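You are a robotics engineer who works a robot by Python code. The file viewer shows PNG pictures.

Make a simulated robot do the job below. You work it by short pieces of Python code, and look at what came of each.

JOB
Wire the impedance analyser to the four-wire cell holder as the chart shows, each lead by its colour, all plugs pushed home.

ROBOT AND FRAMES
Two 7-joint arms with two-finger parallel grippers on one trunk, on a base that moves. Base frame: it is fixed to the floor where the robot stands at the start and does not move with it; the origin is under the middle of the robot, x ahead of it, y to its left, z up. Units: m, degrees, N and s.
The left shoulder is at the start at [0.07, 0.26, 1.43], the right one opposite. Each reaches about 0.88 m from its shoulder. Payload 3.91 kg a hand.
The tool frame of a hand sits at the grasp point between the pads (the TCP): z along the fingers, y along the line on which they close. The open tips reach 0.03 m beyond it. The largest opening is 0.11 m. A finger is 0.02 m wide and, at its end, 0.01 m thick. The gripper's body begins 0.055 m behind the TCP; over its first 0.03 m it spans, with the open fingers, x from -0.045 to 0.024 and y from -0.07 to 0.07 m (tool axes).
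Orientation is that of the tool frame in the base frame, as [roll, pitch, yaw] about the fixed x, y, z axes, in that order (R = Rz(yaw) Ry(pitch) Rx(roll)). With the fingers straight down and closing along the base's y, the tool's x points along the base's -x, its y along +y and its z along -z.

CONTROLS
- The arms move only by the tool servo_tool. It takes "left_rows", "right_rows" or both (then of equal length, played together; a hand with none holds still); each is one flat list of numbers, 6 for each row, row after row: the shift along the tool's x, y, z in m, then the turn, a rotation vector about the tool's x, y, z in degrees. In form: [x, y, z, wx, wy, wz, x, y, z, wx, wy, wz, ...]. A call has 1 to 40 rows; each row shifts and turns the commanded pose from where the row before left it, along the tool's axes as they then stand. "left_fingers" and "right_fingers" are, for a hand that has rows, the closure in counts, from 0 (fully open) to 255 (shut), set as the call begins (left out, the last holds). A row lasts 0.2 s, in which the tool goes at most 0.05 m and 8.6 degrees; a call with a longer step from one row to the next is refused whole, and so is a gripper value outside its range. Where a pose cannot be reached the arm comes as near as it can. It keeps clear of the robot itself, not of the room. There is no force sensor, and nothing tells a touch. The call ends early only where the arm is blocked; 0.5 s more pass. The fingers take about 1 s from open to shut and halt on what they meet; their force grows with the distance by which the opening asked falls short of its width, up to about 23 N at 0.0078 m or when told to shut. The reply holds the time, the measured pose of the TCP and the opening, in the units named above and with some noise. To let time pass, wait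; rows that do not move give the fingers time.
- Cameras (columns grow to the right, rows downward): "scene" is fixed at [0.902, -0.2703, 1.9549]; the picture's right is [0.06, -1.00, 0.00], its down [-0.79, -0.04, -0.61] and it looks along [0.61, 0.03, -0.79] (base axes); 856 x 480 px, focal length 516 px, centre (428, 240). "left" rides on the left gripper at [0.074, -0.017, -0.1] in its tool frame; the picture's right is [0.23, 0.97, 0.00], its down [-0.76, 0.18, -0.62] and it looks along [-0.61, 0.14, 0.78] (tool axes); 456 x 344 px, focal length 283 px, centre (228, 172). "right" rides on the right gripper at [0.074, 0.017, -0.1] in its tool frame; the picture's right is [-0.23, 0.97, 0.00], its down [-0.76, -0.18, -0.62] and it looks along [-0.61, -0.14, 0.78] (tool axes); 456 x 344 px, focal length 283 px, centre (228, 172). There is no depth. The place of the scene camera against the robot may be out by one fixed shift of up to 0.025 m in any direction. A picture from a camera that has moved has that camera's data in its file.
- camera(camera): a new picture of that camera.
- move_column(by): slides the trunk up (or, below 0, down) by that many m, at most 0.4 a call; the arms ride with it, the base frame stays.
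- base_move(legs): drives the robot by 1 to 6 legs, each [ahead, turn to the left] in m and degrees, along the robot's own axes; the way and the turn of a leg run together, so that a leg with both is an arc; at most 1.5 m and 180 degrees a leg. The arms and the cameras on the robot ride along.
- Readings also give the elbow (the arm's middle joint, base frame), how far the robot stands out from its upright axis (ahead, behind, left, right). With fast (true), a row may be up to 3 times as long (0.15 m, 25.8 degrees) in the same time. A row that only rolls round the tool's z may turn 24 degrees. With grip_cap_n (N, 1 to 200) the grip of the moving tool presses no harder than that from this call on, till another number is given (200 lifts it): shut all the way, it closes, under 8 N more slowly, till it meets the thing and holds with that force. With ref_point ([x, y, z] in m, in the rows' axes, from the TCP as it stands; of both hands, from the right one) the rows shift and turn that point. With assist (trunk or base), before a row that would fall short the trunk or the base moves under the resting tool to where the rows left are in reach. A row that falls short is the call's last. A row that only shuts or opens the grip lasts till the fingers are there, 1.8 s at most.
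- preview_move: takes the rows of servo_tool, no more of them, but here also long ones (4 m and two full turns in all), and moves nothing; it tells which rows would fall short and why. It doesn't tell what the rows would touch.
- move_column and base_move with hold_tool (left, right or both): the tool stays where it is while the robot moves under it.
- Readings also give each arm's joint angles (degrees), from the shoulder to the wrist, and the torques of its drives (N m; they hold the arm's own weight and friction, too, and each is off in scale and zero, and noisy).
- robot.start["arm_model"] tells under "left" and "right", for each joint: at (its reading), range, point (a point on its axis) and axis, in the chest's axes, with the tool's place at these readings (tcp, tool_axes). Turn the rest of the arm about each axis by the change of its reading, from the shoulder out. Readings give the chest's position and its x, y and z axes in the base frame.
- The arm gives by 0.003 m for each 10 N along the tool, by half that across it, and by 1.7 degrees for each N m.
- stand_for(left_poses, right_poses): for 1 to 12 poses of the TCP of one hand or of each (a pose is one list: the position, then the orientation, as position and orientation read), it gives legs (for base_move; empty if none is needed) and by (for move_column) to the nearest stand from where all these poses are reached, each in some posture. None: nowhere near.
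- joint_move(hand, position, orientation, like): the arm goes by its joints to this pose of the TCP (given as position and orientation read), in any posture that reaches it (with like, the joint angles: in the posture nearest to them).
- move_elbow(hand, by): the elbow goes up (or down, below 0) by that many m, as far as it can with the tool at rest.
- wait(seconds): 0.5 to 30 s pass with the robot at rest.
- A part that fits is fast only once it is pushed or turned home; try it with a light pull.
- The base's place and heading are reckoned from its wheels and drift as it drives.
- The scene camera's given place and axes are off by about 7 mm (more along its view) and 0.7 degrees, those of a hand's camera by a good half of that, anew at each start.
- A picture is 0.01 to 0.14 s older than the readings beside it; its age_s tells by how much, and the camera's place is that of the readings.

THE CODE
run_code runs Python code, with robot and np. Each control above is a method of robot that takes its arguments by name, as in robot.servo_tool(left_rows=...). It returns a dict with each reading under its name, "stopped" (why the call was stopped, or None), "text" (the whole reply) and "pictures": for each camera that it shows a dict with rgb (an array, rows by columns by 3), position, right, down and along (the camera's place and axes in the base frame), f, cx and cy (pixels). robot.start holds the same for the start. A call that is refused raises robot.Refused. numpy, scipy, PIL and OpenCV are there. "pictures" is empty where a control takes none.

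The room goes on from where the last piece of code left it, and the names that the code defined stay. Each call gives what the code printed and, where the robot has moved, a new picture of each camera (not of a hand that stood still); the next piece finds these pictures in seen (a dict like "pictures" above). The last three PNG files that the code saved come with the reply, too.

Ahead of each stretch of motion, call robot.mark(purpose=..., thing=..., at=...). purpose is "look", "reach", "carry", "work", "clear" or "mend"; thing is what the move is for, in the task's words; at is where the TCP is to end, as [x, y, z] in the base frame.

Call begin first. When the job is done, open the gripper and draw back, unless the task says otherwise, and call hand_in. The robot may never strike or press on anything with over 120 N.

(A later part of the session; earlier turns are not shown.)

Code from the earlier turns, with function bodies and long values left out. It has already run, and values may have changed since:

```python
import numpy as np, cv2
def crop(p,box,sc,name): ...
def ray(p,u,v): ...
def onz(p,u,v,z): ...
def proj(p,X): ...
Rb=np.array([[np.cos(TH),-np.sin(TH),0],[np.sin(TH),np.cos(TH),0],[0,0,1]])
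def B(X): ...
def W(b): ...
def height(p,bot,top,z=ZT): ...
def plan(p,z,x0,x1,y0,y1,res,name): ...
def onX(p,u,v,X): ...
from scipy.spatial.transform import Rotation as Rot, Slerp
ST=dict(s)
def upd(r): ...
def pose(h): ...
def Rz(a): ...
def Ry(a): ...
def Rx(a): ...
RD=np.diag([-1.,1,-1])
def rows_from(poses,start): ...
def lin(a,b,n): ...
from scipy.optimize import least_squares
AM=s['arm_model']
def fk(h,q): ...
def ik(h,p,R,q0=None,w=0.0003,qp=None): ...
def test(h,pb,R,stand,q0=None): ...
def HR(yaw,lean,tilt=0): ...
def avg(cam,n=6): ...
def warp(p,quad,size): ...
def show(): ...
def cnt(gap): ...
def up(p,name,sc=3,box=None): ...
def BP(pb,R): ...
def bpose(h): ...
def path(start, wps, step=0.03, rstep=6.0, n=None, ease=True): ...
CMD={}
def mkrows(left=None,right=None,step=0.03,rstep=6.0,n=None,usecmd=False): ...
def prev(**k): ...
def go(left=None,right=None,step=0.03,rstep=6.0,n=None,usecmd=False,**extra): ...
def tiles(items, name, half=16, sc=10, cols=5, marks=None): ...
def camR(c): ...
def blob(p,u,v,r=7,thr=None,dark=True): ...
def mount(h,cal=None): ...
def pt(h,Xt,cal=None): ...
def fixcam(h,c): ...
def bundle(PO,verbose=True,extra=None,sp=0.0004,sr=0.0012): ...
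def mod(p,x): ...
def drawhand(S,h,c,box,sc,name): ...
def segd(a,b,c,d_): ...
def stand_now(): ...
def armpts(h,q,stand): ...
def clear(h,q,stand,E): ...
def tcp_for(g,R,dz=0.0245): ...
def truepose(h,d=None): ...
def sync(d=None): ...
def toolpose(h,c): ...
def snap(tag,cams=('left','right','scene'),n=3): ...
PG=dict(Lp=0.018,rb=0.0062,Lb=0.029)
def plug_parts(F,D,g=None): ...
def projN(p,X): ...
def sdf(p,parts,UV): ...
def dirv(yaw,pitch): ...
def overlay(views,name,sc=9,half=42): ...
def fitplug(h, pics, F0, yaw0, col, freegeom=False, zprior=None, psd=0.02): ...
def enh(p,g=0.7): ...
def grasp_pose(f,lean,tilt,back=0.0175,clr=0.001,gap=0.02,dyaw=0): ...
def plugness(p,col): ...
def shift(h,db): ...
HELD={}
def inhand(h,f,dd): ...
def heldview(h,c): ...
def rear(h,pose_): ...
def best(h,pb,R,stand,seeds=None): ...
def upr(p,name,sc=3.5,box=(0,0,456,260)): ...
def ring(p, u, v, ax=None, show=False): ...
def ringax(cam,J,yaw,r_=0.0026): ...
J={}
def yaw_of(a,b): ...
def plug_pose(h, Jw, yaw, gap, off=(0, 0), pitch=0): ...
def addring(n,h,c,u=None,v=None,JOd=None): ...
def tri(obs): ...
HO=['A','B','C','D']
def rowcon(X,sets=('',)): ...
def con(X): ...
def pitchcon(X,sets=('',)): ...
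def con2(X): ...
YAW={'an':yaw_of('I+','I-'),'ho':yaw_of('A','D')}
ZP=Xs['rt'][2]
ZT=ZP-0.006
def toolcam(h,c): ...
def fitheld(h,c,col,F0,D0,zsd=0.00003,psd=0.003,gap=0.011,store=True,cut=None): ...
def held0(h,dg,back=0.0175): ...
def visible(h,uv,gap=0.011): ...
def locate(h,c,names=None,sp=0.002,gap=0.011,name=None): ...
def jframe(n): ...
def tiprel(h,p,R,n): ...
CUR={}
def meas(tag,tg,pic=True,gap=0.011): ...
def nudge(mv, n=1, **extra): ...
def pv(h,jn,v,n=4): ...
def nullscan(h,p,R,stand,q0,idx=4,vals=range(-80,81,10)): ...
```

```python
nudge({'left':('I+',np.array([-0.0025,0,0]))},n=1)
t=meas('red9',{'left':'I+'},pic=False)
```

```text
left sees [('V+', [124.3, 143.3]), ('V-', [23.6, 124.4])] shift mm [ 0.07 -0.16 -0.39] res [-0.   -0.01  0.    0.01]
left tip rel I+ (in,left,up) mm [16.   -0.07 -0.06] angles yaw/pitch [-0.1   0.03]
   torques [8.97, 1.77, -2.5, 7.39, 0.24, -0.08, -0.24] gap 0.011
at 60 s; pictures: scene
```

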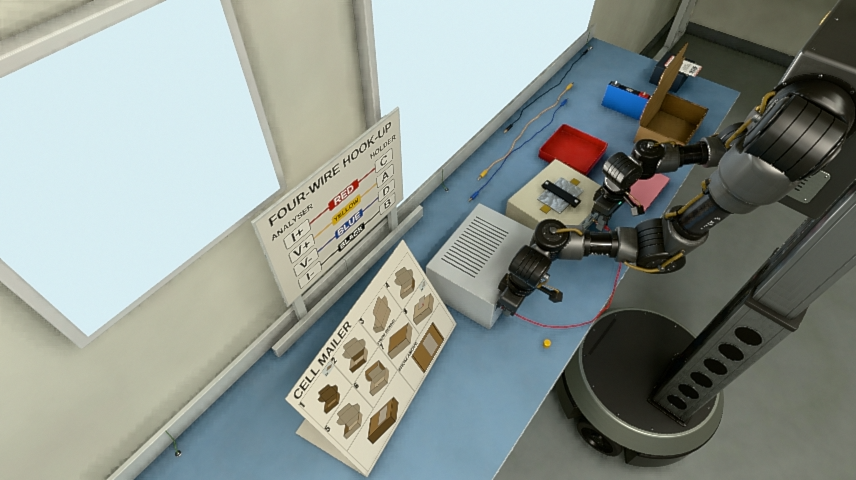

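```python
p,R=plug_pose('right',J['C'],YAW['ho'],-0.022); st=stand_now()
for cz in (1.36,1.32):
    print(cz); nullscan('right',B(p),Rb.T@R,st[:3]+(cz,),ST['right_joint angles'],vals=(-50,-30,-10,10))
OFF=np.array([0.016,0.012,0])
for cz in (1.32,1.28):
  for nm,h,pb,R,hd in [('blueL','left',(0.5,-0.655,0.79),HR(90,10,3),-15),('blueL','left',(0.5,-0.655,0.79),HR(90,10,3),-25),('yelL','left',(0.528,-0.75,0.79),HR(90,10,3),-35),
        ('blkL','left',(0.582,-0.985,0.79),HR(90,8,5),-62),('R pick','right',(0.5,-1.02,0.79),HR(-90,10,2),10),('R pick','right',(0.53,-1.0,0.79),HR(-90,10,2),22),
        ('V+','left',(0.19,-0.39,0.83),HR(2,10),22),('V-','left',(0.19,-0.44,0.83),HR(2,10),10),('I-','left',(0.19,-0.49,0.83),HR(2,10),16),('A','right',(0.155,-0.642,0.83),HR(-7,10),22),('B','right',(0.15,-0.69,0.83),HR(-7,10),16),('D','right',(0.14,-0.79,0.83),HR(-7,10),10)]:
        e,q,p_=best(h,pb,R,(st[0],st[1],hd,cz)); print('  ',nm,hd,cz,'e %.3f'%e,q.round(),'elb',p_[3].round(2))
```

```text
1.36
   [   7.  -16.  -26.   84.  -50. -103.   81.] elb [-0.078 -0.909  1.005]
   [   6.  -12.  -33.   87.  -30. -102.   67.] elb [-0.083 -0.925  0.999]
   [   7.  -10.  -40.   88.  -10. -101.   54.] elb [-0.082 -0.938  0.996]
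   [   8.   -8.  -47.   88.   10. -101.   41.] elb [-0.075 -0.946  0.996]
1.32
   [   4.  -20.  -21.   91.  -50. -112.   75.] elb [-0.092 -0.881  0.972]
   [   5.  -15.  -30.   93.  -30. -109.   64.] elb [-0.09  -0.908  0.963]
   [   7.  -11.  -39.   94.  -10. -108.   53.] elb [-0.082 -0.93   0.958]
   [  10.   -8.  -48.   94.   10. -108.   42.] elb [-0.067 -0.947  0.958]
   blueL -15 1.32 e 0.000 [ 46.   0. -11.  31.  10. -77. 103.] elb [ 0.21 -0.6   1.08]
   blueL -25 1.32 e 0.000 [ 33.   9.  -4.  54.  12. -88. 101.] elb [ 0.2  -0.59  1.02]
   yelL -35 1.32 e 0.000 [ 36.  11.  -1.  47.  15. -86. 104.] elb [ 0.24 -0.66  1.04]
   blkL -62 1.32 e 0.001 [ 51.  25.   8.  11.   2. -67. 126.] elb [ 0.33 -0.87  1.13]
   R pick 10 1.32 e 0.000 [ 45.   9.  -4.  32.   4. -76.  93.] elb [ 0.2  -1.    1.08]
   R pick 22 1.32 e 0.000 [ 37.  17.   6.  43.   5. -81.  92.] elb [ 0.22 -0.98  1.05]
   V+ 22 1.32 e 0.000 [ 14. -10.  12.  93. -51. -99.  20.] elb [-0.11 -0.5   0.96]
   V- 10 1.32 e 0.000 [   4.  -10.   16.  107.  -38. -101.   13.] elb [-0.12 -0.53  0.95]
   I- 16 1.32 e 0.000 [   5.   -9.   -0.  102.  -41. -100.   26.] elb [-0.13 -0.52  0.95]
   A 22 1.32 e 0.000 [   8.   -0.  -42.  103.  -17. -106.   87.] elb [ 0.02 -0.92  0.95]
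   B 16 1.32 e 0.000 [   5.    1.  -42.  106.  -18. -106.   82.] elb [-0.02 -0.95  0.95]
   D 10 1.32 e 0.000 [  -3.    6.  -35.  116.  -19. -105.   70.] elb [-0.08 -1.02  0.94]
   blueL -15 1.28 e 0.000 [ 43.   2. -13.  44.  11. -88. 103.] elb [ 0.2  -0.59  1.02]
   blueL -25 1.28 e 0.000 [ 32.  11.  -5.  62.  11. -96. 102.] elb [ 0.2  -0.58  0.98]
   yelL -35 1.28 e 0.000 [ 35.  12.  -2.  57.  15. -94. 105.] elb [ 0.24 -0.65  0.99]
   blkL -62 1.28 e 0.000 [ 43.  22.  12.  35.  18. -83. 110.] elb [ 0.31 -0.85  1.05]
   R pick 10 1.28 e 0.000 [ 42.  10.  -4.  45.   4. -86.  93.] elb [ 0.19 -1.01  1.02]
   R pick 22 1.28 e 0.000 [ 35.  17.   7.  53.   5. -90.  92.] elb [ 0.21 -0.99  1.  ]
   V+ 22 1.28 e 0.000 [  14.  -13.   13.  100.  -41. -106.    8.] elb [-0.1  -0.52  0.93]
   V- 10 1.28 e 0.000 [   5.  -11.   13.  113.  -27. -108.    4.] elb [-0.11 -0.54  0.91]
   I- 16 1.28 e 0.000 [   6.  -11.   -1.  109.  -32. -107.   17.] elb [-0.12 -0.54  0.91]
   A 22 1.28 e 0.000 [   8.   -3.  -40.  109.  -16. -114.   84.] elb [ 0.01 -0.91  0.91]
   B 16 1.28 e 0.000 [   5.   -1.  -40.  112.  -17. -114.   79.] elb [-0.02 -0.94  0.91]
   D 10 1.28 e 0.000 [  -2.    4.  -34.  122.  -15. -113.   65.] elb [-0.08 -1.    0.9 ]
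at 60 s; pictures: none, as the robot has not moved
```

```python
robot.mark(purpose='clear',thing='red lead plug in jack I+',at=list(W([0.2,-0.46,1.0])))
r=upd(robot.servo_tool(left_rows=[0]*6,left_fingers=cnt(0.03)))
d=snap('redrel',cams=('left',)); L11=d['left']
CMD['left']=CUR['left'];CMD['right']=CUR['right']
p,R=CMD['left']; pb=B(p)
wl=[(p+Rb@np.array([-0.008,0,0.04]),R),BP(pb+[-0.012,-0.015,0.11],HR(10,9,3)),BP((0.2,-0.44,1.0),HR(45,12,12))]
wr=[plug_pose('right',J['C'],YAW['ho'],0.025,(-0.005,0.005))]
prev(left=wl,right=wr,usecmd=True)
r=go(left=wl,right=wr,usecmd=True); show()
upr(L11,'a.png',5,(100,60,340,240))
```

```text
preview 12 rows: every row is in reach
left err mm [-3.2  0.2 -0.3] deg [-0.   0.  -0.1]
right err mm [-1.7 -1.6  0.8] deg [ 0.2 -0.4  0.2]
left B [ 0.1968 -0.4398  0.9997] gap 0.0301 q [-10.9, 14.5, -2.3, 129.4, 8.5, -99.3, 49.7] elb [-0.149 -0.404  1.059]
right B [ 0.1037 -0.7436  0.8347] gap 0.0109 q [4.6, -6.4, -42.7, 82.1, -29.6, -91.0, 76.2] elb [-0.101 -0.96   1.057]
base [-0.2059 -0.7536] -4.2 chest z 1.4266 t 64.8
at 65 s; pictures: scene, right, left, a.png
```

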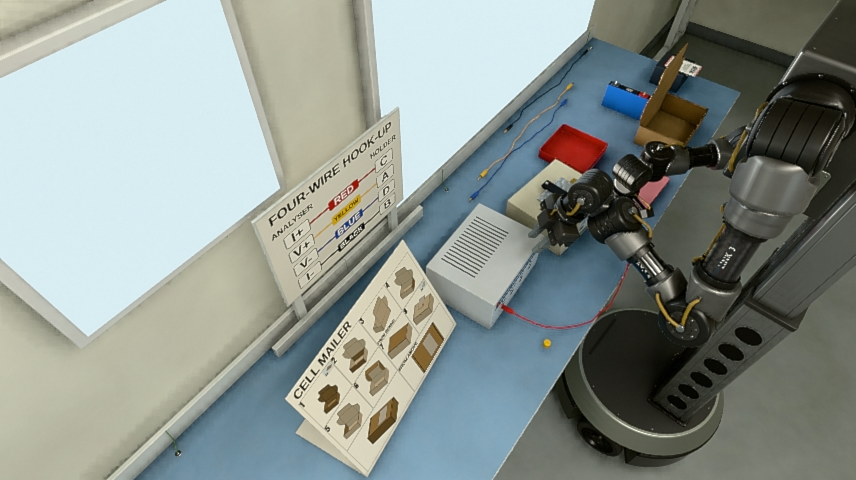

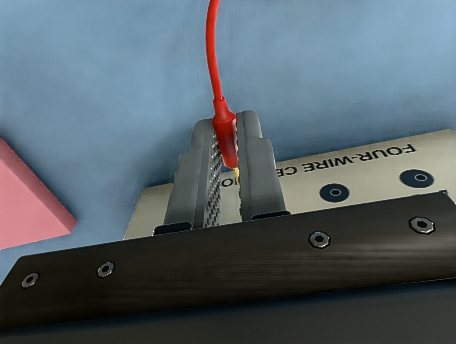

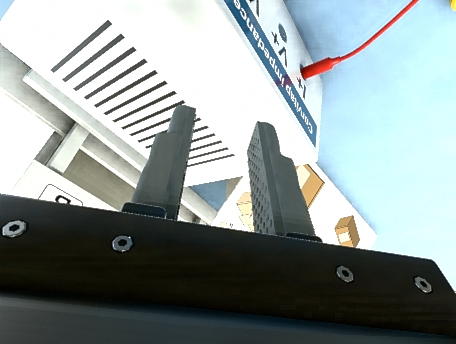

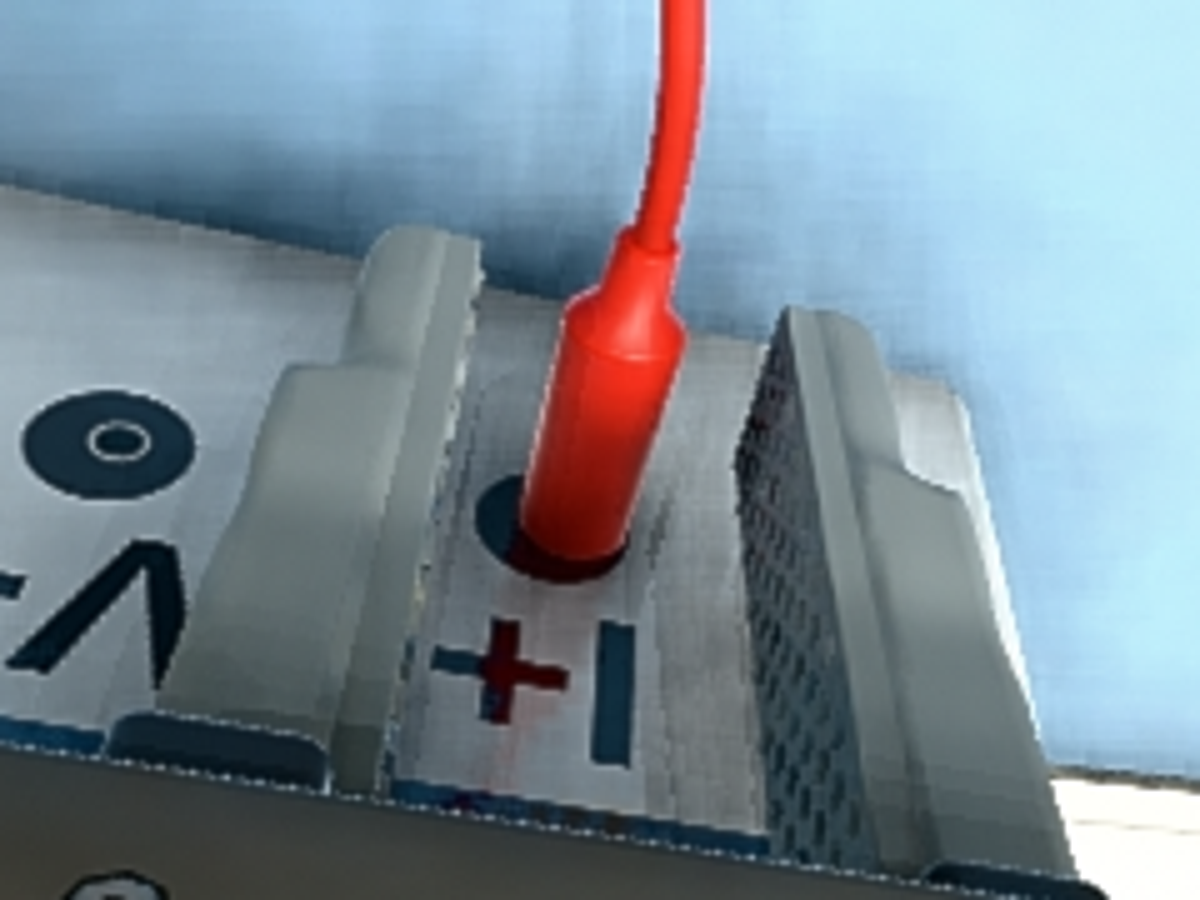

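```python
robot.mark(purpose='carry',thing='red lead plug to holder jack C',at=list(plug_pose('right',J['C'],YAW['ho'],0.003)[0]))
r=upd(robot.base_move(legs=[[0,15]],hold_tool='right')); show()
d=snap('turned1')
p,R,ob=locate('right',d['right'],names=HO,sp=0.005,name='a.png'); tiprel('right',p,R,'C'); CUR['right']=(p,R)
pv('right','C',[0.05,0.007,-0.005])
```

```text
left B [ 0.0992 -0.3441  0.9997] gap 0.0301 q [-10.9, 14.2, -2.0, 129.4, 8.7, -99.2, 48.7] elb [-0.245 -0.402  1.058]
right B [ 0.1042 -0.7401  0.8342] gap 0.0109 q [-3.2, -1.0, -31.9, 93.4, -26.7, -92.4, 76.6] elb [-0.086 -0.972  1.05 ]
base [-0.2098 -0.7543] 11.0 chest z 1.4266 t 67.9
right sees [('A', [413.5, 182.0]), ('B', [329.7, 195.7])] shift mm [-0.49  1.29  0.57] res [-0.02 -0.12  0.02  0.12]
right tip rel C (in,left,up) mm [-27.02  -2.03   5.97] angles yaw/pitch [0.66 0.19]
right [0.05, 0.007, -0.005] every row is in reach
at 68 s; pictures: scene, left, a.png
```

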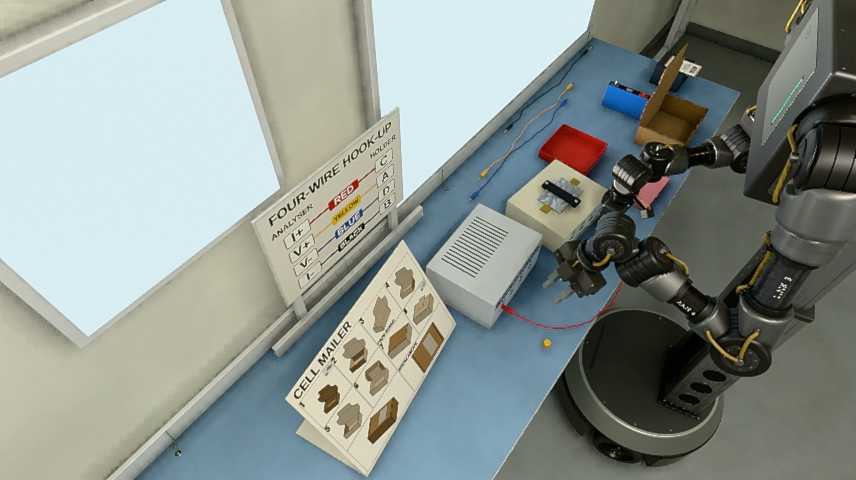

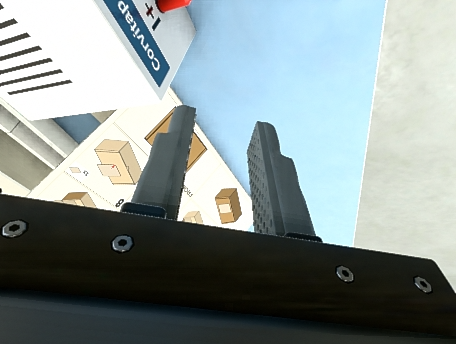

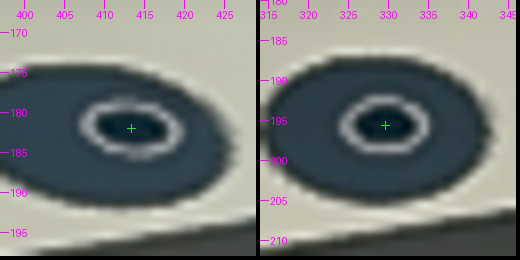

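```python
F,D=HELD['right'];D=D.copy();D[1]=0;HELD['right']=(F,D/np.linalg.norm(D))
CMD['right']=CUR['right']
r=go(right=[plug_pose('right',J['C'],YAW['ho'],0.0025)],usecmd=True,n=4)
t=meas('redC1',{'right':'C'})
```

```text
right err mm [-0.8  0.2  0.4] deg [-0.1 -0.2  0.3]
right sees [('A', [421.3, 156.5]), ('B', [327.6, 172.8])] shift mm [ 1.    0.92 -0.69] res [-0.04 -0.12  0.05  0.13]
right tip rel C (in,left,up) mm [-3.15  0.1   0.01] angles yaw/pitch [-0.32  0.19]
   torques [9.57, -7.75, 1.3, 6.17, 0.15, -0.21, 0.18] gap 0.0109
at 69 s; pictures: scene, right, c.png
```

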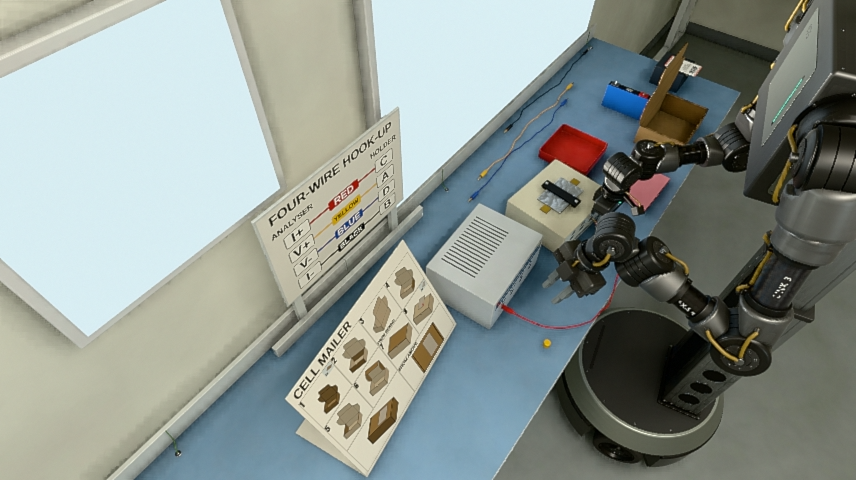

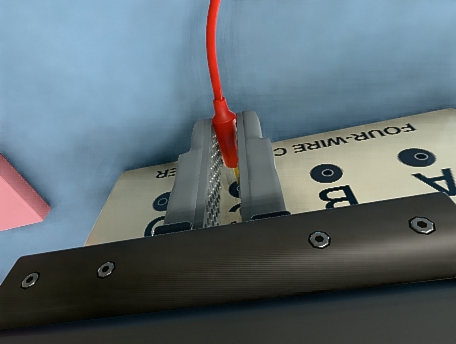

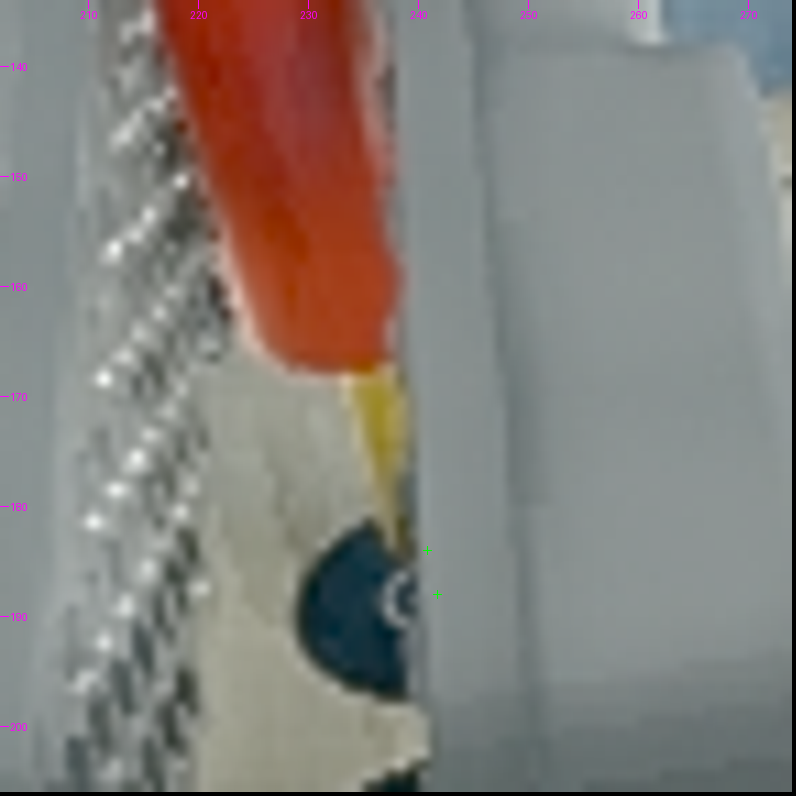

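```python
robot.mark(purpose='work',thing='red lead plug into holder jack C',at=list(plug_pose('right',J['C'],YAW['ho'],-0.016)[0]))
nudge({'right':('C',np.array([0.0095,0,0]))},n=3)
t=meas('redC2',{'right':'C'})
if t['right'][0]>0.0035:
    nudge({'right':('C',np.array([0.0155,0,0]))},n=5)
    t=meas('redC3',{'right':'C'})
```

```text
right sees [('A', [423.3, 143.1]), ('B', [327.1, 160.3]), ('D', [157.4, 190.6])] shift mm [ 0.85  0.47 -0.3 ] res [-0.03 -0.24 -0.04 -0.06  0.08  0.34]
right tip rel C (in,left,up) mm [5.57 0.08 0.5 ] angles yaw/pitch [-0.07  0.21]
   torques [11.64, -4.51, 1.67, 5.21, 0.4, -0.36, 0.19] gap 0.0109
right sees [('A', [427.2, 127.5]), ('B', [326.8, 145.5]), ('D', [150.9, 177.0])] shift mm [ 0.31  1.43 -0.49] res [ 0.   -0.21 -0.07 -0.02  0.08  0.25]
right tip rel C (in,left,up) mm [15.77  0.19  0.43] angles yaw/pitch [ 0.13 -0.51]
   torques [20.72, -1.76, 3.6, 6.94, 0.96, 0.62, 0.21] gap 0.0109
at 72 s; pictures: scene, right, c.png
```

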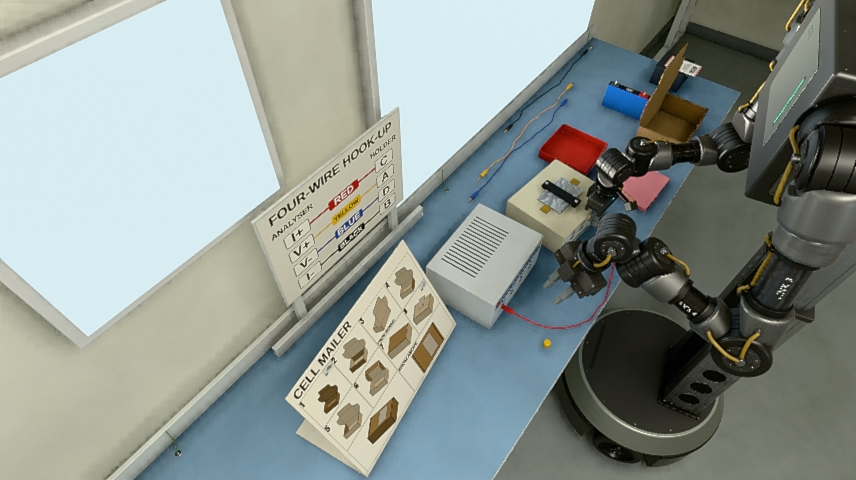

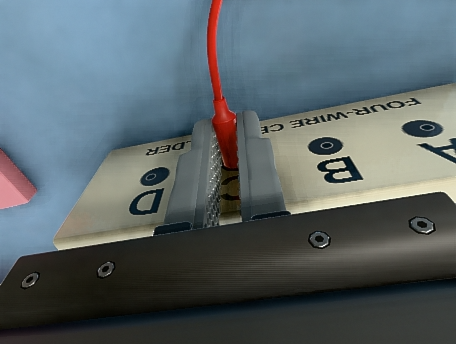

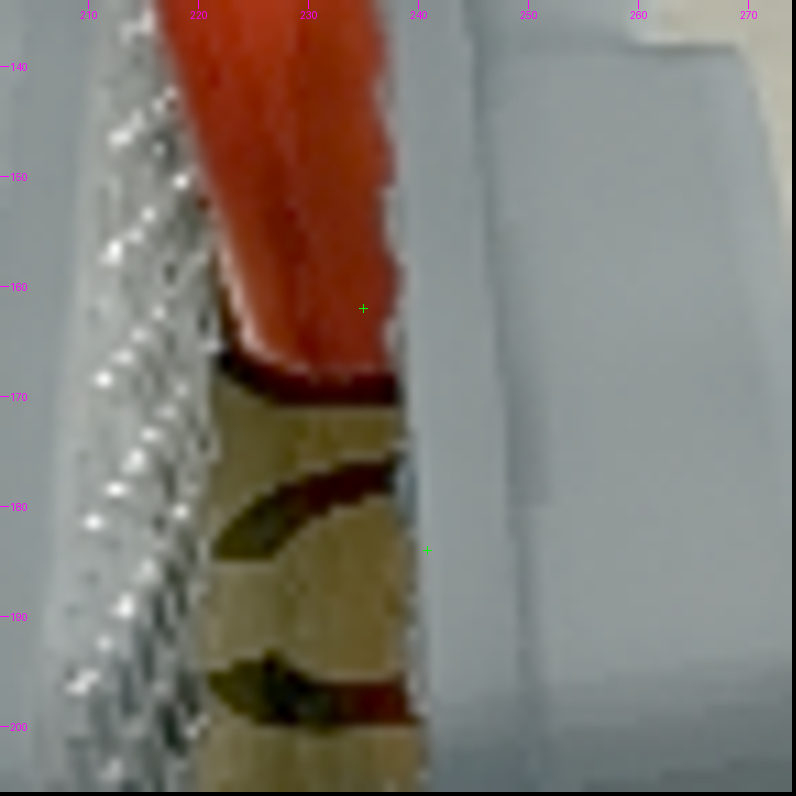

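```python
nudge({'right':('C',np.array([-0.009,0,0]))},n=3)
t=meas('redC4',{'right':'C'},pic=False)
```

```text
right sees [('A', [427.4, 126.6]), ('B', [326.8, 145.1]), ('D', [150.9, 177.6])] shift mm [ 0.13  1.29 -0.07] res [ 0.04 -0.19 -0.12  0.02  0.09  0.2 ]
right tip rel C (in,left,up) mm [15.79  0.16  0.47] angles yaw/pitch [-0.19  0.11]
   torques [8.23, -7.85, 0.73, 5.01, -0.04, -0.11, 0.11] gap 0.0109
at 72 s; pictures: scene
```

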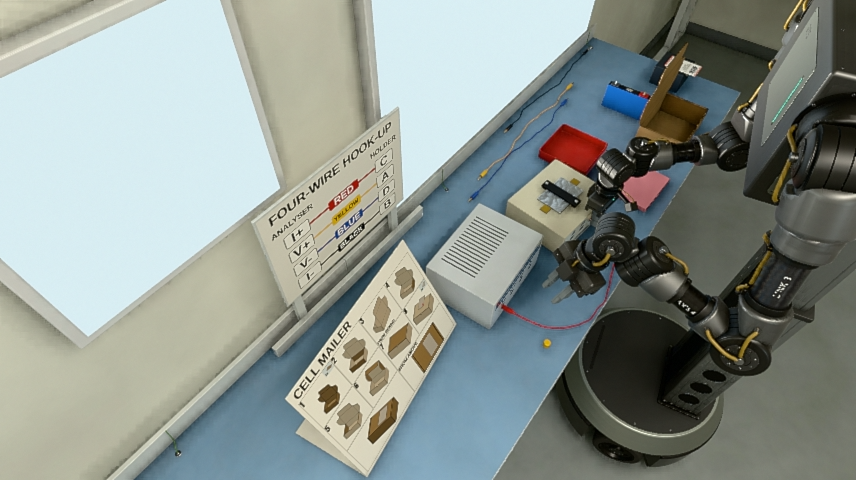

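```python
st=stand_now()
def scan(h,pb,R,stand,q0):
    x,y,a,cz=stand; c=np.array([x,y,cz]); A=Rz(a); rg=np.array(AM[h]['range']); out=[]
    for v in range(-70,71,20):
        def f(q):
            t_,Q,_=fk(h,q); return np.r_[(t_-A.T@(pb-c))*10,Rot.from_matrix((A.T@R).T@Q).as_rotvec()*2,0.01*(q[4]-v)]
        q=np.array(q0,float); q[6]-=(v-q[4]); q[4]=v
        o=least_squares(f,np.clip(q,rg[:,0]+1.1,rg[:,1]-1.1),bounds=(rg[:,0]+1,rg[:,1]-1),max_nfev=40)
        if o.cost<1e-6: out.append('%d:(%d,%d,%d)'%(v,o.x[0],o.x[1],o.x[5]))
    return ' '.join(out)
print('q5:(q1,q2,q6)')
for cz in (1.33,1.42):
  for hd,a_,b_ in ((5,'V-','D'),(16,'I-','B'),(22,'V+','A')):
    for h,n,lean in (('left',a_,12),('right',b_,14)):
        R=HR(YAW['an' if len(n)>1 else 'ho'],lean); pb=tcp_for(B(J[n])-[0.017,0,0],R)
        print(cz,hd,n,scan(h,pb,R,(st[0],st[1],hd,cz),[8,0,-40,100,-17,-100,80] if h=='right' else [8,0,0,100,-17,-100,0]))
```

```text
q5:(q1,q2,q6)
1.33 5 V- -70:(7,-15,-99) -50:(3,-11,-97) -30:(0,-7,-96) -10:(-1,-3,-95) 10:(-2,0,-95) 30:(-1,4,-96) 50:(1,8,-97) 70:(5,13,-99)
1.33 5 D -70:(-3,-6,-105) -50:(-1,0,-102) -30:(0,6,-101) -10:(4,11,-100) 10:(9,14,-100) 30:(15,16,-101) 50:(22,16,-102) 70:(29,14,-105)
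1.33 16 I- -70:(9,-10,-97) -50:(6,-7,-95) -30:(5,-4,-94) -10:(5,-1,-94) 10:(5,0,-94) 30:(7,2,-94) 50:(10,3,-95) 70:(14,4,-97)
1.33 16 B -70:(1,-9,-108) -50:(3,-2,-105) -30:(5,2,-103) -10:(9,6,-102) 10:(13,9,-102) 30:(18,10,-103) 50:(24,10,-105) 70:(30,8,-108)
1.33 22 V+ -70:(16,-7,-94) -50:(13,-6,-94) -30:(11,-5,-93) -10:(10,-4,-93) 10:(10,-3,-93) 30:(11,-2,-93) 50:(13,-1,-94) 70:(16,-1,-94)
1.33 22 A -70:(5,-10,-109) -50:(6,-4,-106) -30:(8,0,-104) -10:(11,4,-103) 10:(15,6,-103) 30:(19,7,-104) 50:(24,7,-106) 70:(30,6,-109)
1.42 5 V- -50:(1,13,-72) -30:(-1,4,-77) -10:(-2,0,-78) 10:(-2,-4,-78) 30:(0,-8,-77) 50:(4,-16,-72)
1.42 5 D -70:(25,12,-75) -50:(14,13,-82) -30:(10,13,-83) -10:(8,13,-84) 10:(7,13,-84) 30:(6,11,-83) 50:(4,7,-82) 70:(0,-1,-75)
1.42 16 I- -50:(16,12,-69) -30:(8,5,-76) -10:(5,1,-77) 10:(4,-2,-77) 30:(4,-8,-76) 50:(6,-17,-69)
1.42 16 B -70:(23,5,-79) -50:(16,6,-84) -30:(13,7,-86) -10:(11,8,-86) 10:(11,7,-86) 30:(10,6,-86) 50:(9,3,-84) 70:(6,-3,-79)
1.42 22 V+ -50:(19,12,-65) -30:(12,3,-74) -10:(10,-1,-76) 10:(9,-6,-76) 30:(11,-11,-74) 50:(16,-21,-65)
1.42 22 A -70:(25,3,-79) -50:(18,4,-85) -30:(15,5,-86) -10:(13,5,-87) 10:(12,5,-87) 30:(12,3,-86) 50:(11,0,-85) 70:(8,-6,-79)
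at 72 s; pictures: none, as the robot has not moved
```

```python
def RP(pr,R):
    # pose given in the robot's own axes (x,y from its axis, z from the floor)
    x,y,a=ST['robot x, y, heading']; return (np.array([x,y,0])+Rz(a)@np.array(pr),Rz(a)@R)
robot.mark(purpose='clear',thing='red lead plug in jack C',at=list(RP((0.37,-0.17,1.03),RD)[0]))
r=upd(robot.servo_tool(right_rows=[0]*6,right_fingers=cnt(0.03)))
d=snap('redrelC',cams=('right',)); R11=d['right']; CMD['right']=CUR['right']
p,R=CMD['right']; pb=B(p)
wr=[(p+Rb@np.array([-0.006,0,0.04]),R),BP(pb+[-0.008,-0.025,0.10],HR(-15,8,4)),RP((0.39,-0.19,1.03),HR(-55,14,22))]
prev(right=wr,usecmd=True)
r=go(right=wr,usecmd=True)
if not r['stopped']:
    robot.mark(purpose='reach',thing='blue lead, left plug',at=list(W([0.5,-0.655,0.79])))
    r=upd(robot.base_move(legs=[[0,-32]])); show()
d=snap('turn_blue'); sync()
upr(R11,'a.png',5,(120,60,360,240))
```

```text
preview 12 rows: every row is in reach
right err mm [ 0.3 -1.7 -0.8] deg [-0.4  0.1 -0.1]
left B [ 0.268  -0.5632  0.9996] gap 0.0301 q [-11.0, 14.2, -2.0, 129.5, 8.7, -99.2, 48.7] elb [-0.058 -0.437  1.061]
right B [ 0.0895 -1.0676  1.0292] gap 0.03 q [4.3, 20.3, -35.1, 131.9, -27.3, -108.7, 120.6] elb [-0.223 -1.148  1.072]
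base [-0.2069 -0.7547] -20.4 chest z 1.4267 t 78.1
at 78 s; pictures: scene, right, left, a.png
```

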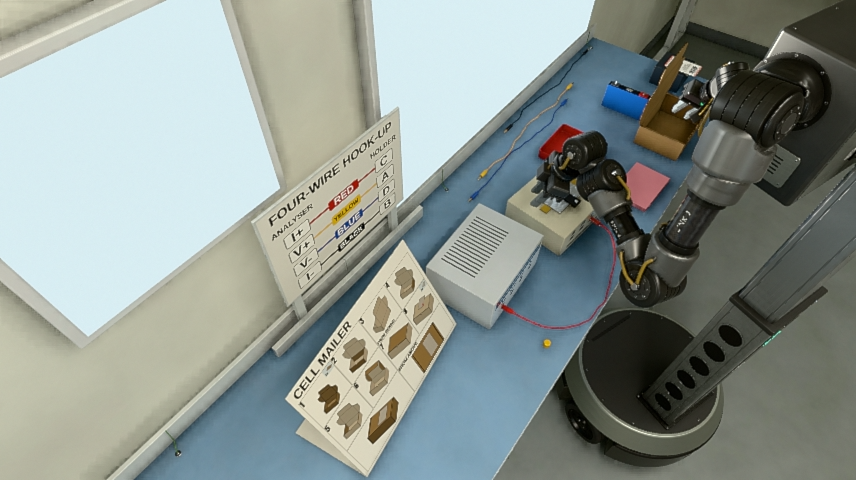

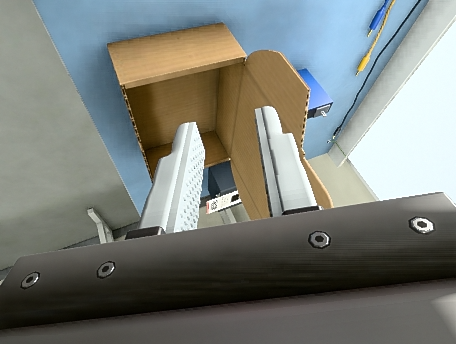

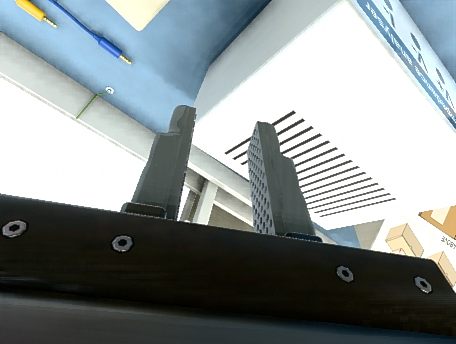

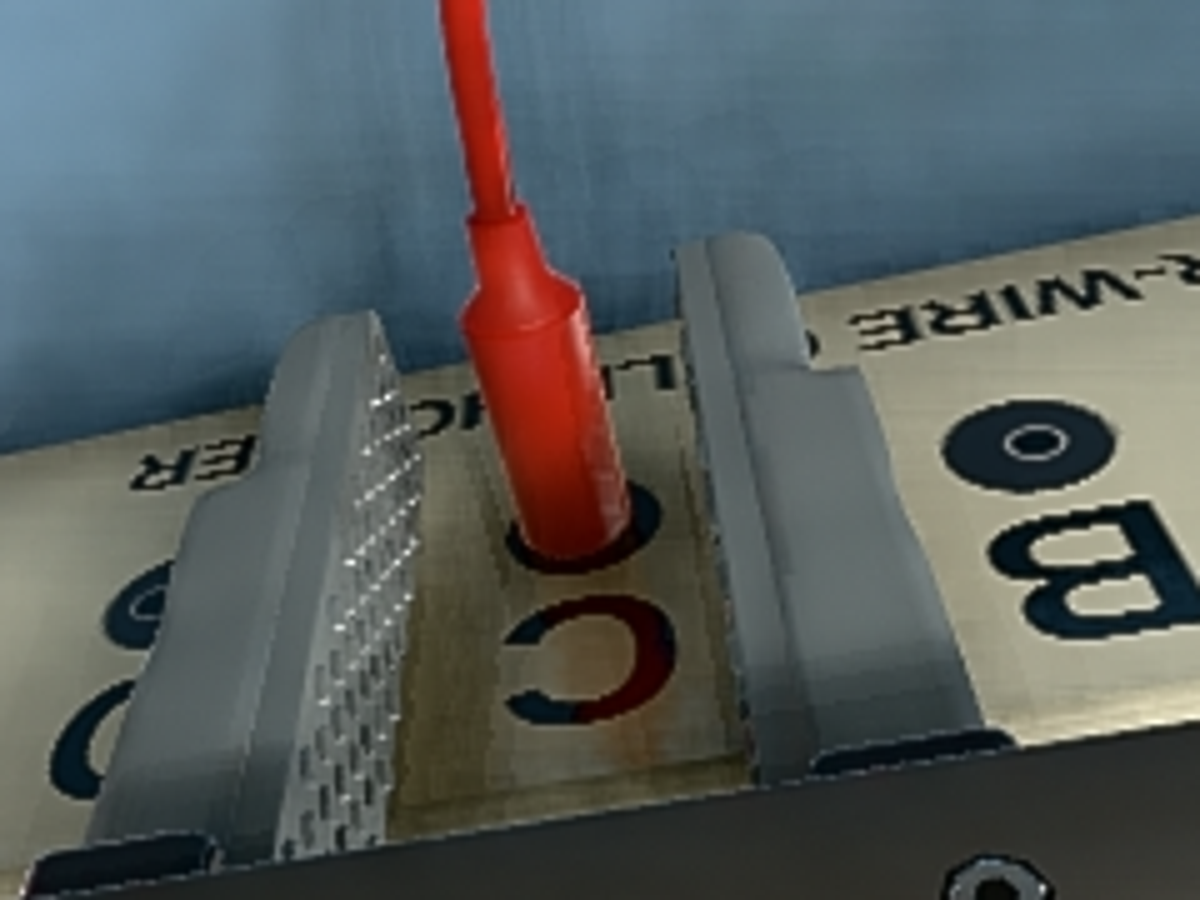

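```python
L12=d['left']; l12=fixcam('left',L12)
tip=B(onz(l12,131,63,ZP));bk=B(onz(l12,100,41,ZP)); print(tip,bk, 'stud',B(onz(l12,109.5,90.5,ZT+0.002)))
def guess(tip,bk):
    dd=(tip-bk)/np.linalg.norm(tip-bk); return tip-dd*PG['Lp'],np.degrees(np.arctan2(dd[1],dd[0]))
f0=guess(tip,bk); fb=fitplug('left',[L12],*f0,'blue',zprior=(ZP,0.00002),psd=0.002)
G=grasp_pose(fb,12,1)
hov=(G[0]+[0,-0.012,0.185],G[1])
test('left',hov[0],hov[1],stand_now(),ST['left_joint angles']);test('left',G[0],G[1],stand_now()[:3]+(1.33,),ST['left_joint angles'])
wl=[BP((0.40,-0.63,1.0),HR(62,12,8)),BP(*hov)]
prev(left=wl,usecmd=True)
robot.mark(purpose='reach',thing='blue lead, left plug',at=list(W(G[0])))
r=go(left=wl,usecmd=True); show()
d=snap('bluehov',cams=('left',)); L13=d['left']
if not r['stopped']:
    r=upd(robot.move_column(by=-0.097)); show()
    d=snap('bluelow'); L14=d['left']; sync()
    fb=fitplug('left',[L14],fb[0],fb[1],'blue',zprior=(ZP,0.00002),psd=0.002)
    overlay([(fb[4][-1],W(fb[0]),Rb@dirv(*fb[3][3:5]))],'a.png')
```

```text
[ 0.4981 -0.6136  0.7656] [ 0.5    -0.6584  0.7656] stud [ 0.5833 -0.6166  0.7616]
left F [ 0.4992 -0.6296  0.7656] yaw 90.3 pitch -0.0 geom [16.08  6.19 27.9 ] dil [-0.12] rms 0.09
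plug at tool z 0.0272
left [  40.    7.  -16.   57.   24. -101.   94.] err 0.000 0.0 elb [ 0.21 -0.59  1.16] w5 [ 0.42 -0.7   1.15] w6 [ 0.5  -0.7   1.16]
left [ 41.   4.  -8.  37.  19. -82.  95.] err 0.000 0.0 elb [ 0.21 -0.61  1.07] w5 [ 0.42 -0.69  0.99] w6 [ 0.5  -0.69  0.98]
preview 12 rows: every row is in reach
left err mm [-0.9 -0.   0. ] deg [-0.3 -0.1 -0.3]
left B [ 0.4979 -0.6648  0.9773] gap 0.0301 q [39.5, 7.5, -13.5, 58.3, 16.0, -101.3, 100.3] elb [ 0.208 -0.586  1.158]
right B [ 0.09   -1.0684  1.0292] gap 0.03 q [4.3, 20.3, -35.1, 131.9, -27.3, -108.7, 120.6] elb [-0.221 -1.149  1.071]
base [-0.2069 -0.7547] -20.4 chest z 1.4265 t 80.8
left B [ 0.4982 -0.6646  0.8812] gap 0.0301 q [39.3, 7.6, -13.2, 58.8, 14.7, -101.3, 101.3] elb [ 0.212 -0.588  1.058]
right B [ 0.0898 -1.0681  0.9316] gap 0.03 q [4.3, 20.3, -35.1, 131.9, -27.4, -108.7, 120.7] elb [-0.221 -1.149  0.971]
base [-0.2069 -0.7547] -20.4 chest z 1.3287 t 82.6
left F [ 0.4981 -0.6291  0.7656] yaw 89.1 pitch 0.0 geom [16.08  6.17 27.9 ] dil [-0.3] rms 0.13
at 83 s; pictures: scene, right, left, a.png
```

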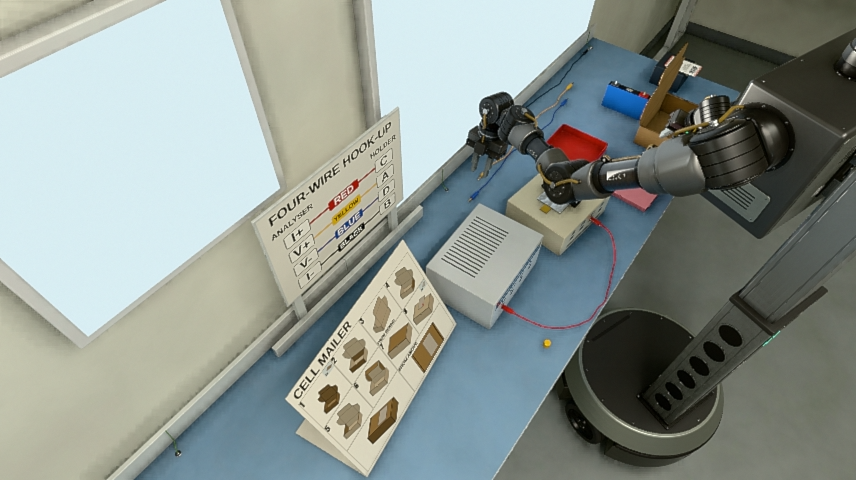

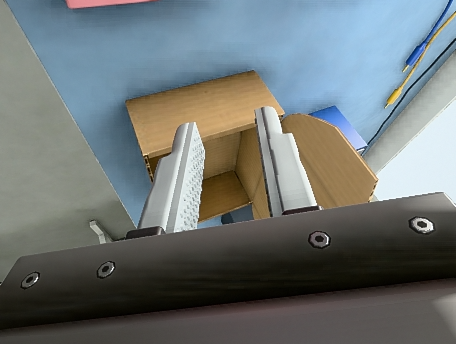

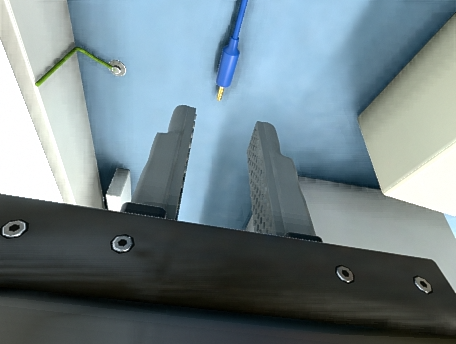

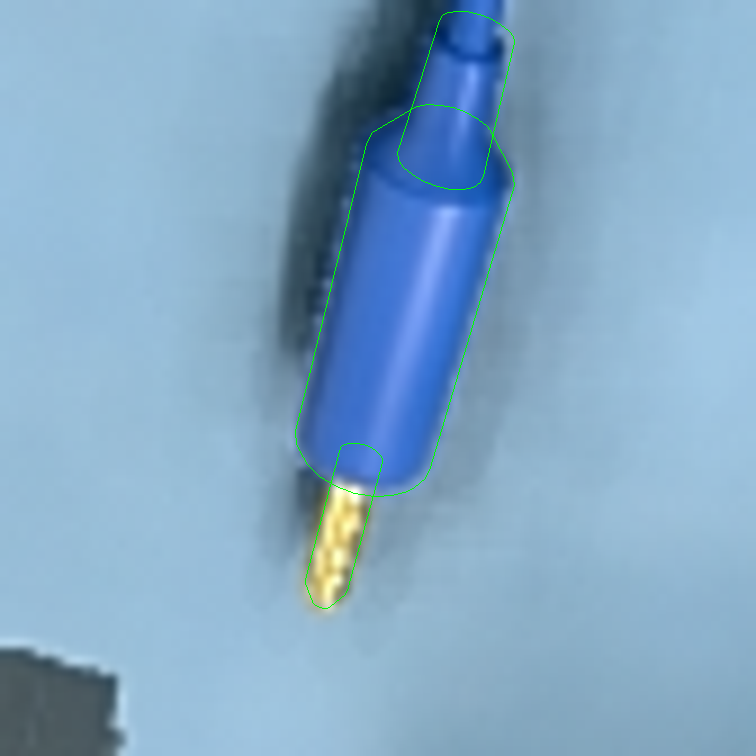

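```python
def approach(h,f,col,lean,tilt,gap=0.026,n=7,clr=0.0004,via=None,dyaw=0):
    G=grasp_pose(f,lean,tilt,clr=clr,dyaw=dyaw); w=(via or [])+[BP(*G)]
    kw,_=mkrows(**{h:w},n=n,usecmd=True); t_=robot.preview_move(**kw)['text']
    if 'every row' not in t_: print(t_); return None
    r=go(**{h:w},n=n,usecmd=True,**{h+'_fingers':cnt(gap)})
    d=snap(col+'at',cams=(h,)); f2=fitplug(h,[d[h]],f[0],f[1],col,zprior=(ZP,0.00002),psd=0.002)
    p,R=truepose(h); F=R.T@(W(f2[0])-p); print('plug front in tool',(F*1000).round(1),'yaw off %.1f'%(f2[1]-f[1]-dyaw),'tcp z',p[2].round(4),'want',G[0][2].round(4),ST[h+'_joint torques'])
    overlay([(f2[4][-1],W(f2[0]),Rb@dirv(*f2[3][3:5]))],'a.png',sc=7,half=56)
    return f2,F,p[2]-G[0][2]
def close(h,col):
    z0=truepose(h)[0][2]
    r=upd(robot.servo_tool(**{h+'_rows':[0]*6,h+'_fingers':255})); d=snap(col+'grip',cams=(h,))
    p,R=truepose(h); print('gap',ST[h+'_finger_gap'],'z',z0.round(4),p[2].round(4)); p=p.copy(); p[2]=(p[2]+z0)/2
    k=(p[2]-ZP)/-R[2,2]; D=np.array([-R[2,2],0,R[2,0]]); D=-D*np.sign(D[0])/np.linalg.norm(D); F0=np.array([0,0,k])+D*0.0175
    v=fitheld(h,d[h],col,F0,D); F,D2=HELD[h]; HELD[h]=(F*[1,0.5,1],D); overlay([v],'b.png',sc=7,half=56)
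a=approach('left',fb,'blue',12,1)
if a and abs(a[1][1])<0.003 and abs(a[1][0]+0.017)<0.003 and a[2]<0.0012: close('left','blue')
```

```text
plug at tool z 0.0266
left err mm [ 0.7 -0.6  0.8] deg [ 0.1  0.3 -0.2]
left F [ 0.4982 -0.6279  0.7656] yaw 89.7 pitch 0.0 geom [16.08  6.15 27.9 ] dil [-0.71] rms 0.18
plug front in tool [-19.2   0.2  31. ] yaw off 0.5 tcp z 0.7921 want 0.7917 [21.51, 2.95, -0.41, 7.11, 0.27, 0.32, -0.17]
gap 0.0109 z 0.7921 0.7914
left held F [-19.09   0.1   30.59] lean 11.7 yaw 1.4 tip [-34.83   0.49  33.85] dil -0.81 rms 0.25
at 85 s; pictures: scene, left, a.png, b.png
```

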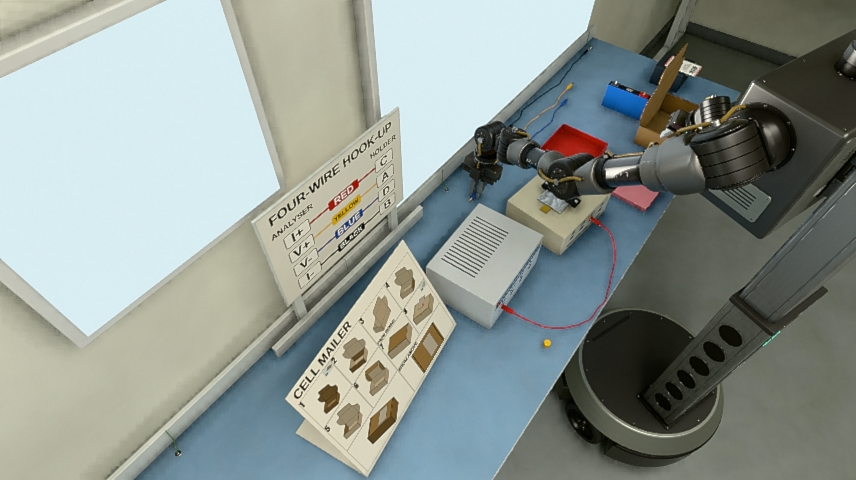

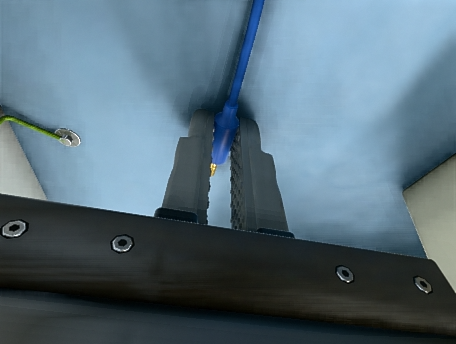

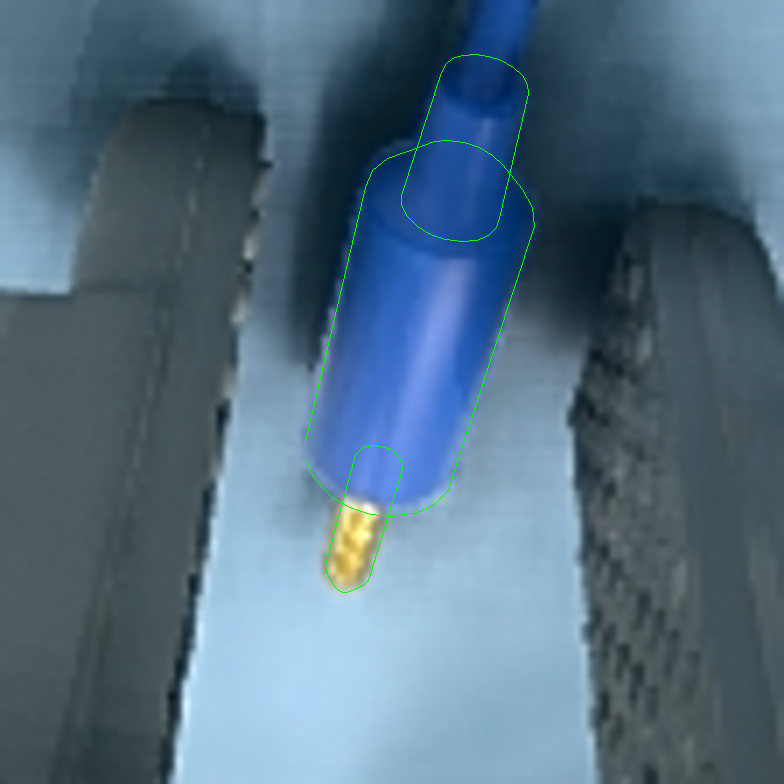

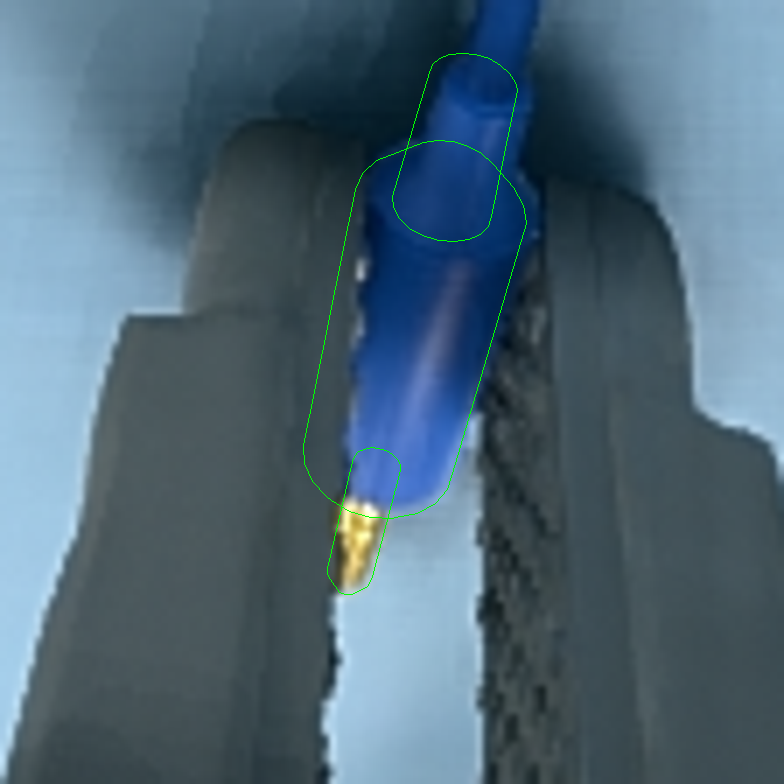

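```python
HELD['left']=(np.array([-0.0190,0.00015,0.0306]),HELD['left'][1])
p,R=CMD['left']; pb=B(p)
wl=[BP(pb+[0,0.004,0.04],Rb.T@R),BP((0.49,-0.60,0.92),HR(90,14,4)),BP((0.475,-0.52,0.98),HR(88,15,8))]
test('left',B(wl[-1][0]),Rb.T@wl[-1][1],stand_now()[:2]+(11,1.329),ST['left_joint angles'])
prev(left=wl,usecmd=True,step=0.025)
robot.mark(purpose='carry',thing='blue lead',at=list(wl[-1][0]))
r=go(left=wl,usecmd=True,step=0.025); show()
if not r['stopped']:
    robot.mark(purpose='reach',thing='blue lead, right plug',at=list(W([0.49,-1.03,0.79])))
    r=upd(robot.base_move(legs=[[0,31]],hold_tool='left')); show()
d=snap('bluedrag'); sync()
up(d['scene'],'a.png',6,(440,60,640,220))
```

```text
left [ 56. -10. -27.  43.   6. -93.  96.] err 0.000 0.0 elb [ 0.14 -0.5   1.15] w5 [ 0.37 -0.56  1.15] w6 [ 0.45 -0.57  1.16]
preview 12 rows: every row is in reach
left err mm [ 0.3  1.4 -3.5] deg [0.2 0.2 0.1]
left B [ 0.4753 -0.5186  0.9765] gap 0.0108 q [28.2, 21.0, -2.0, 91.1, 7.3, -115.3, 95.1] elb [ 0.178 -0.474  1.032]
right B [ 0.09   -1.0684  0.9311] gap 0.03 q [4.3, 20.3, -35.1, 131.9, -27.4, -108.7, 120.6] elb [-0.221 -1.148  0.972]
base [-0.2069 -0.7547] -20.4 chest z 1.3304 t 88.1
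left B [ 0.4725 -0.513   0.978 ] gap 0.0108 q [56.1, -9.6, -26.0, 43.2, -0.2, -93.5, 101.6] elb [ 0.141 -0.495  1.148]
right B [ 0.2094 -0.8676  0.9314] gap 0.03 q [4.2, 20.3, -35.1, 132.0, -27.2, -108.8, 120.3] elb [-0.013 -1.101  0.97 ]
base [-0.2066 -0.7523] 11.5 chest z 1.3306 t 93.5
at 93 s; pictures: scene, right, left, a.png
```

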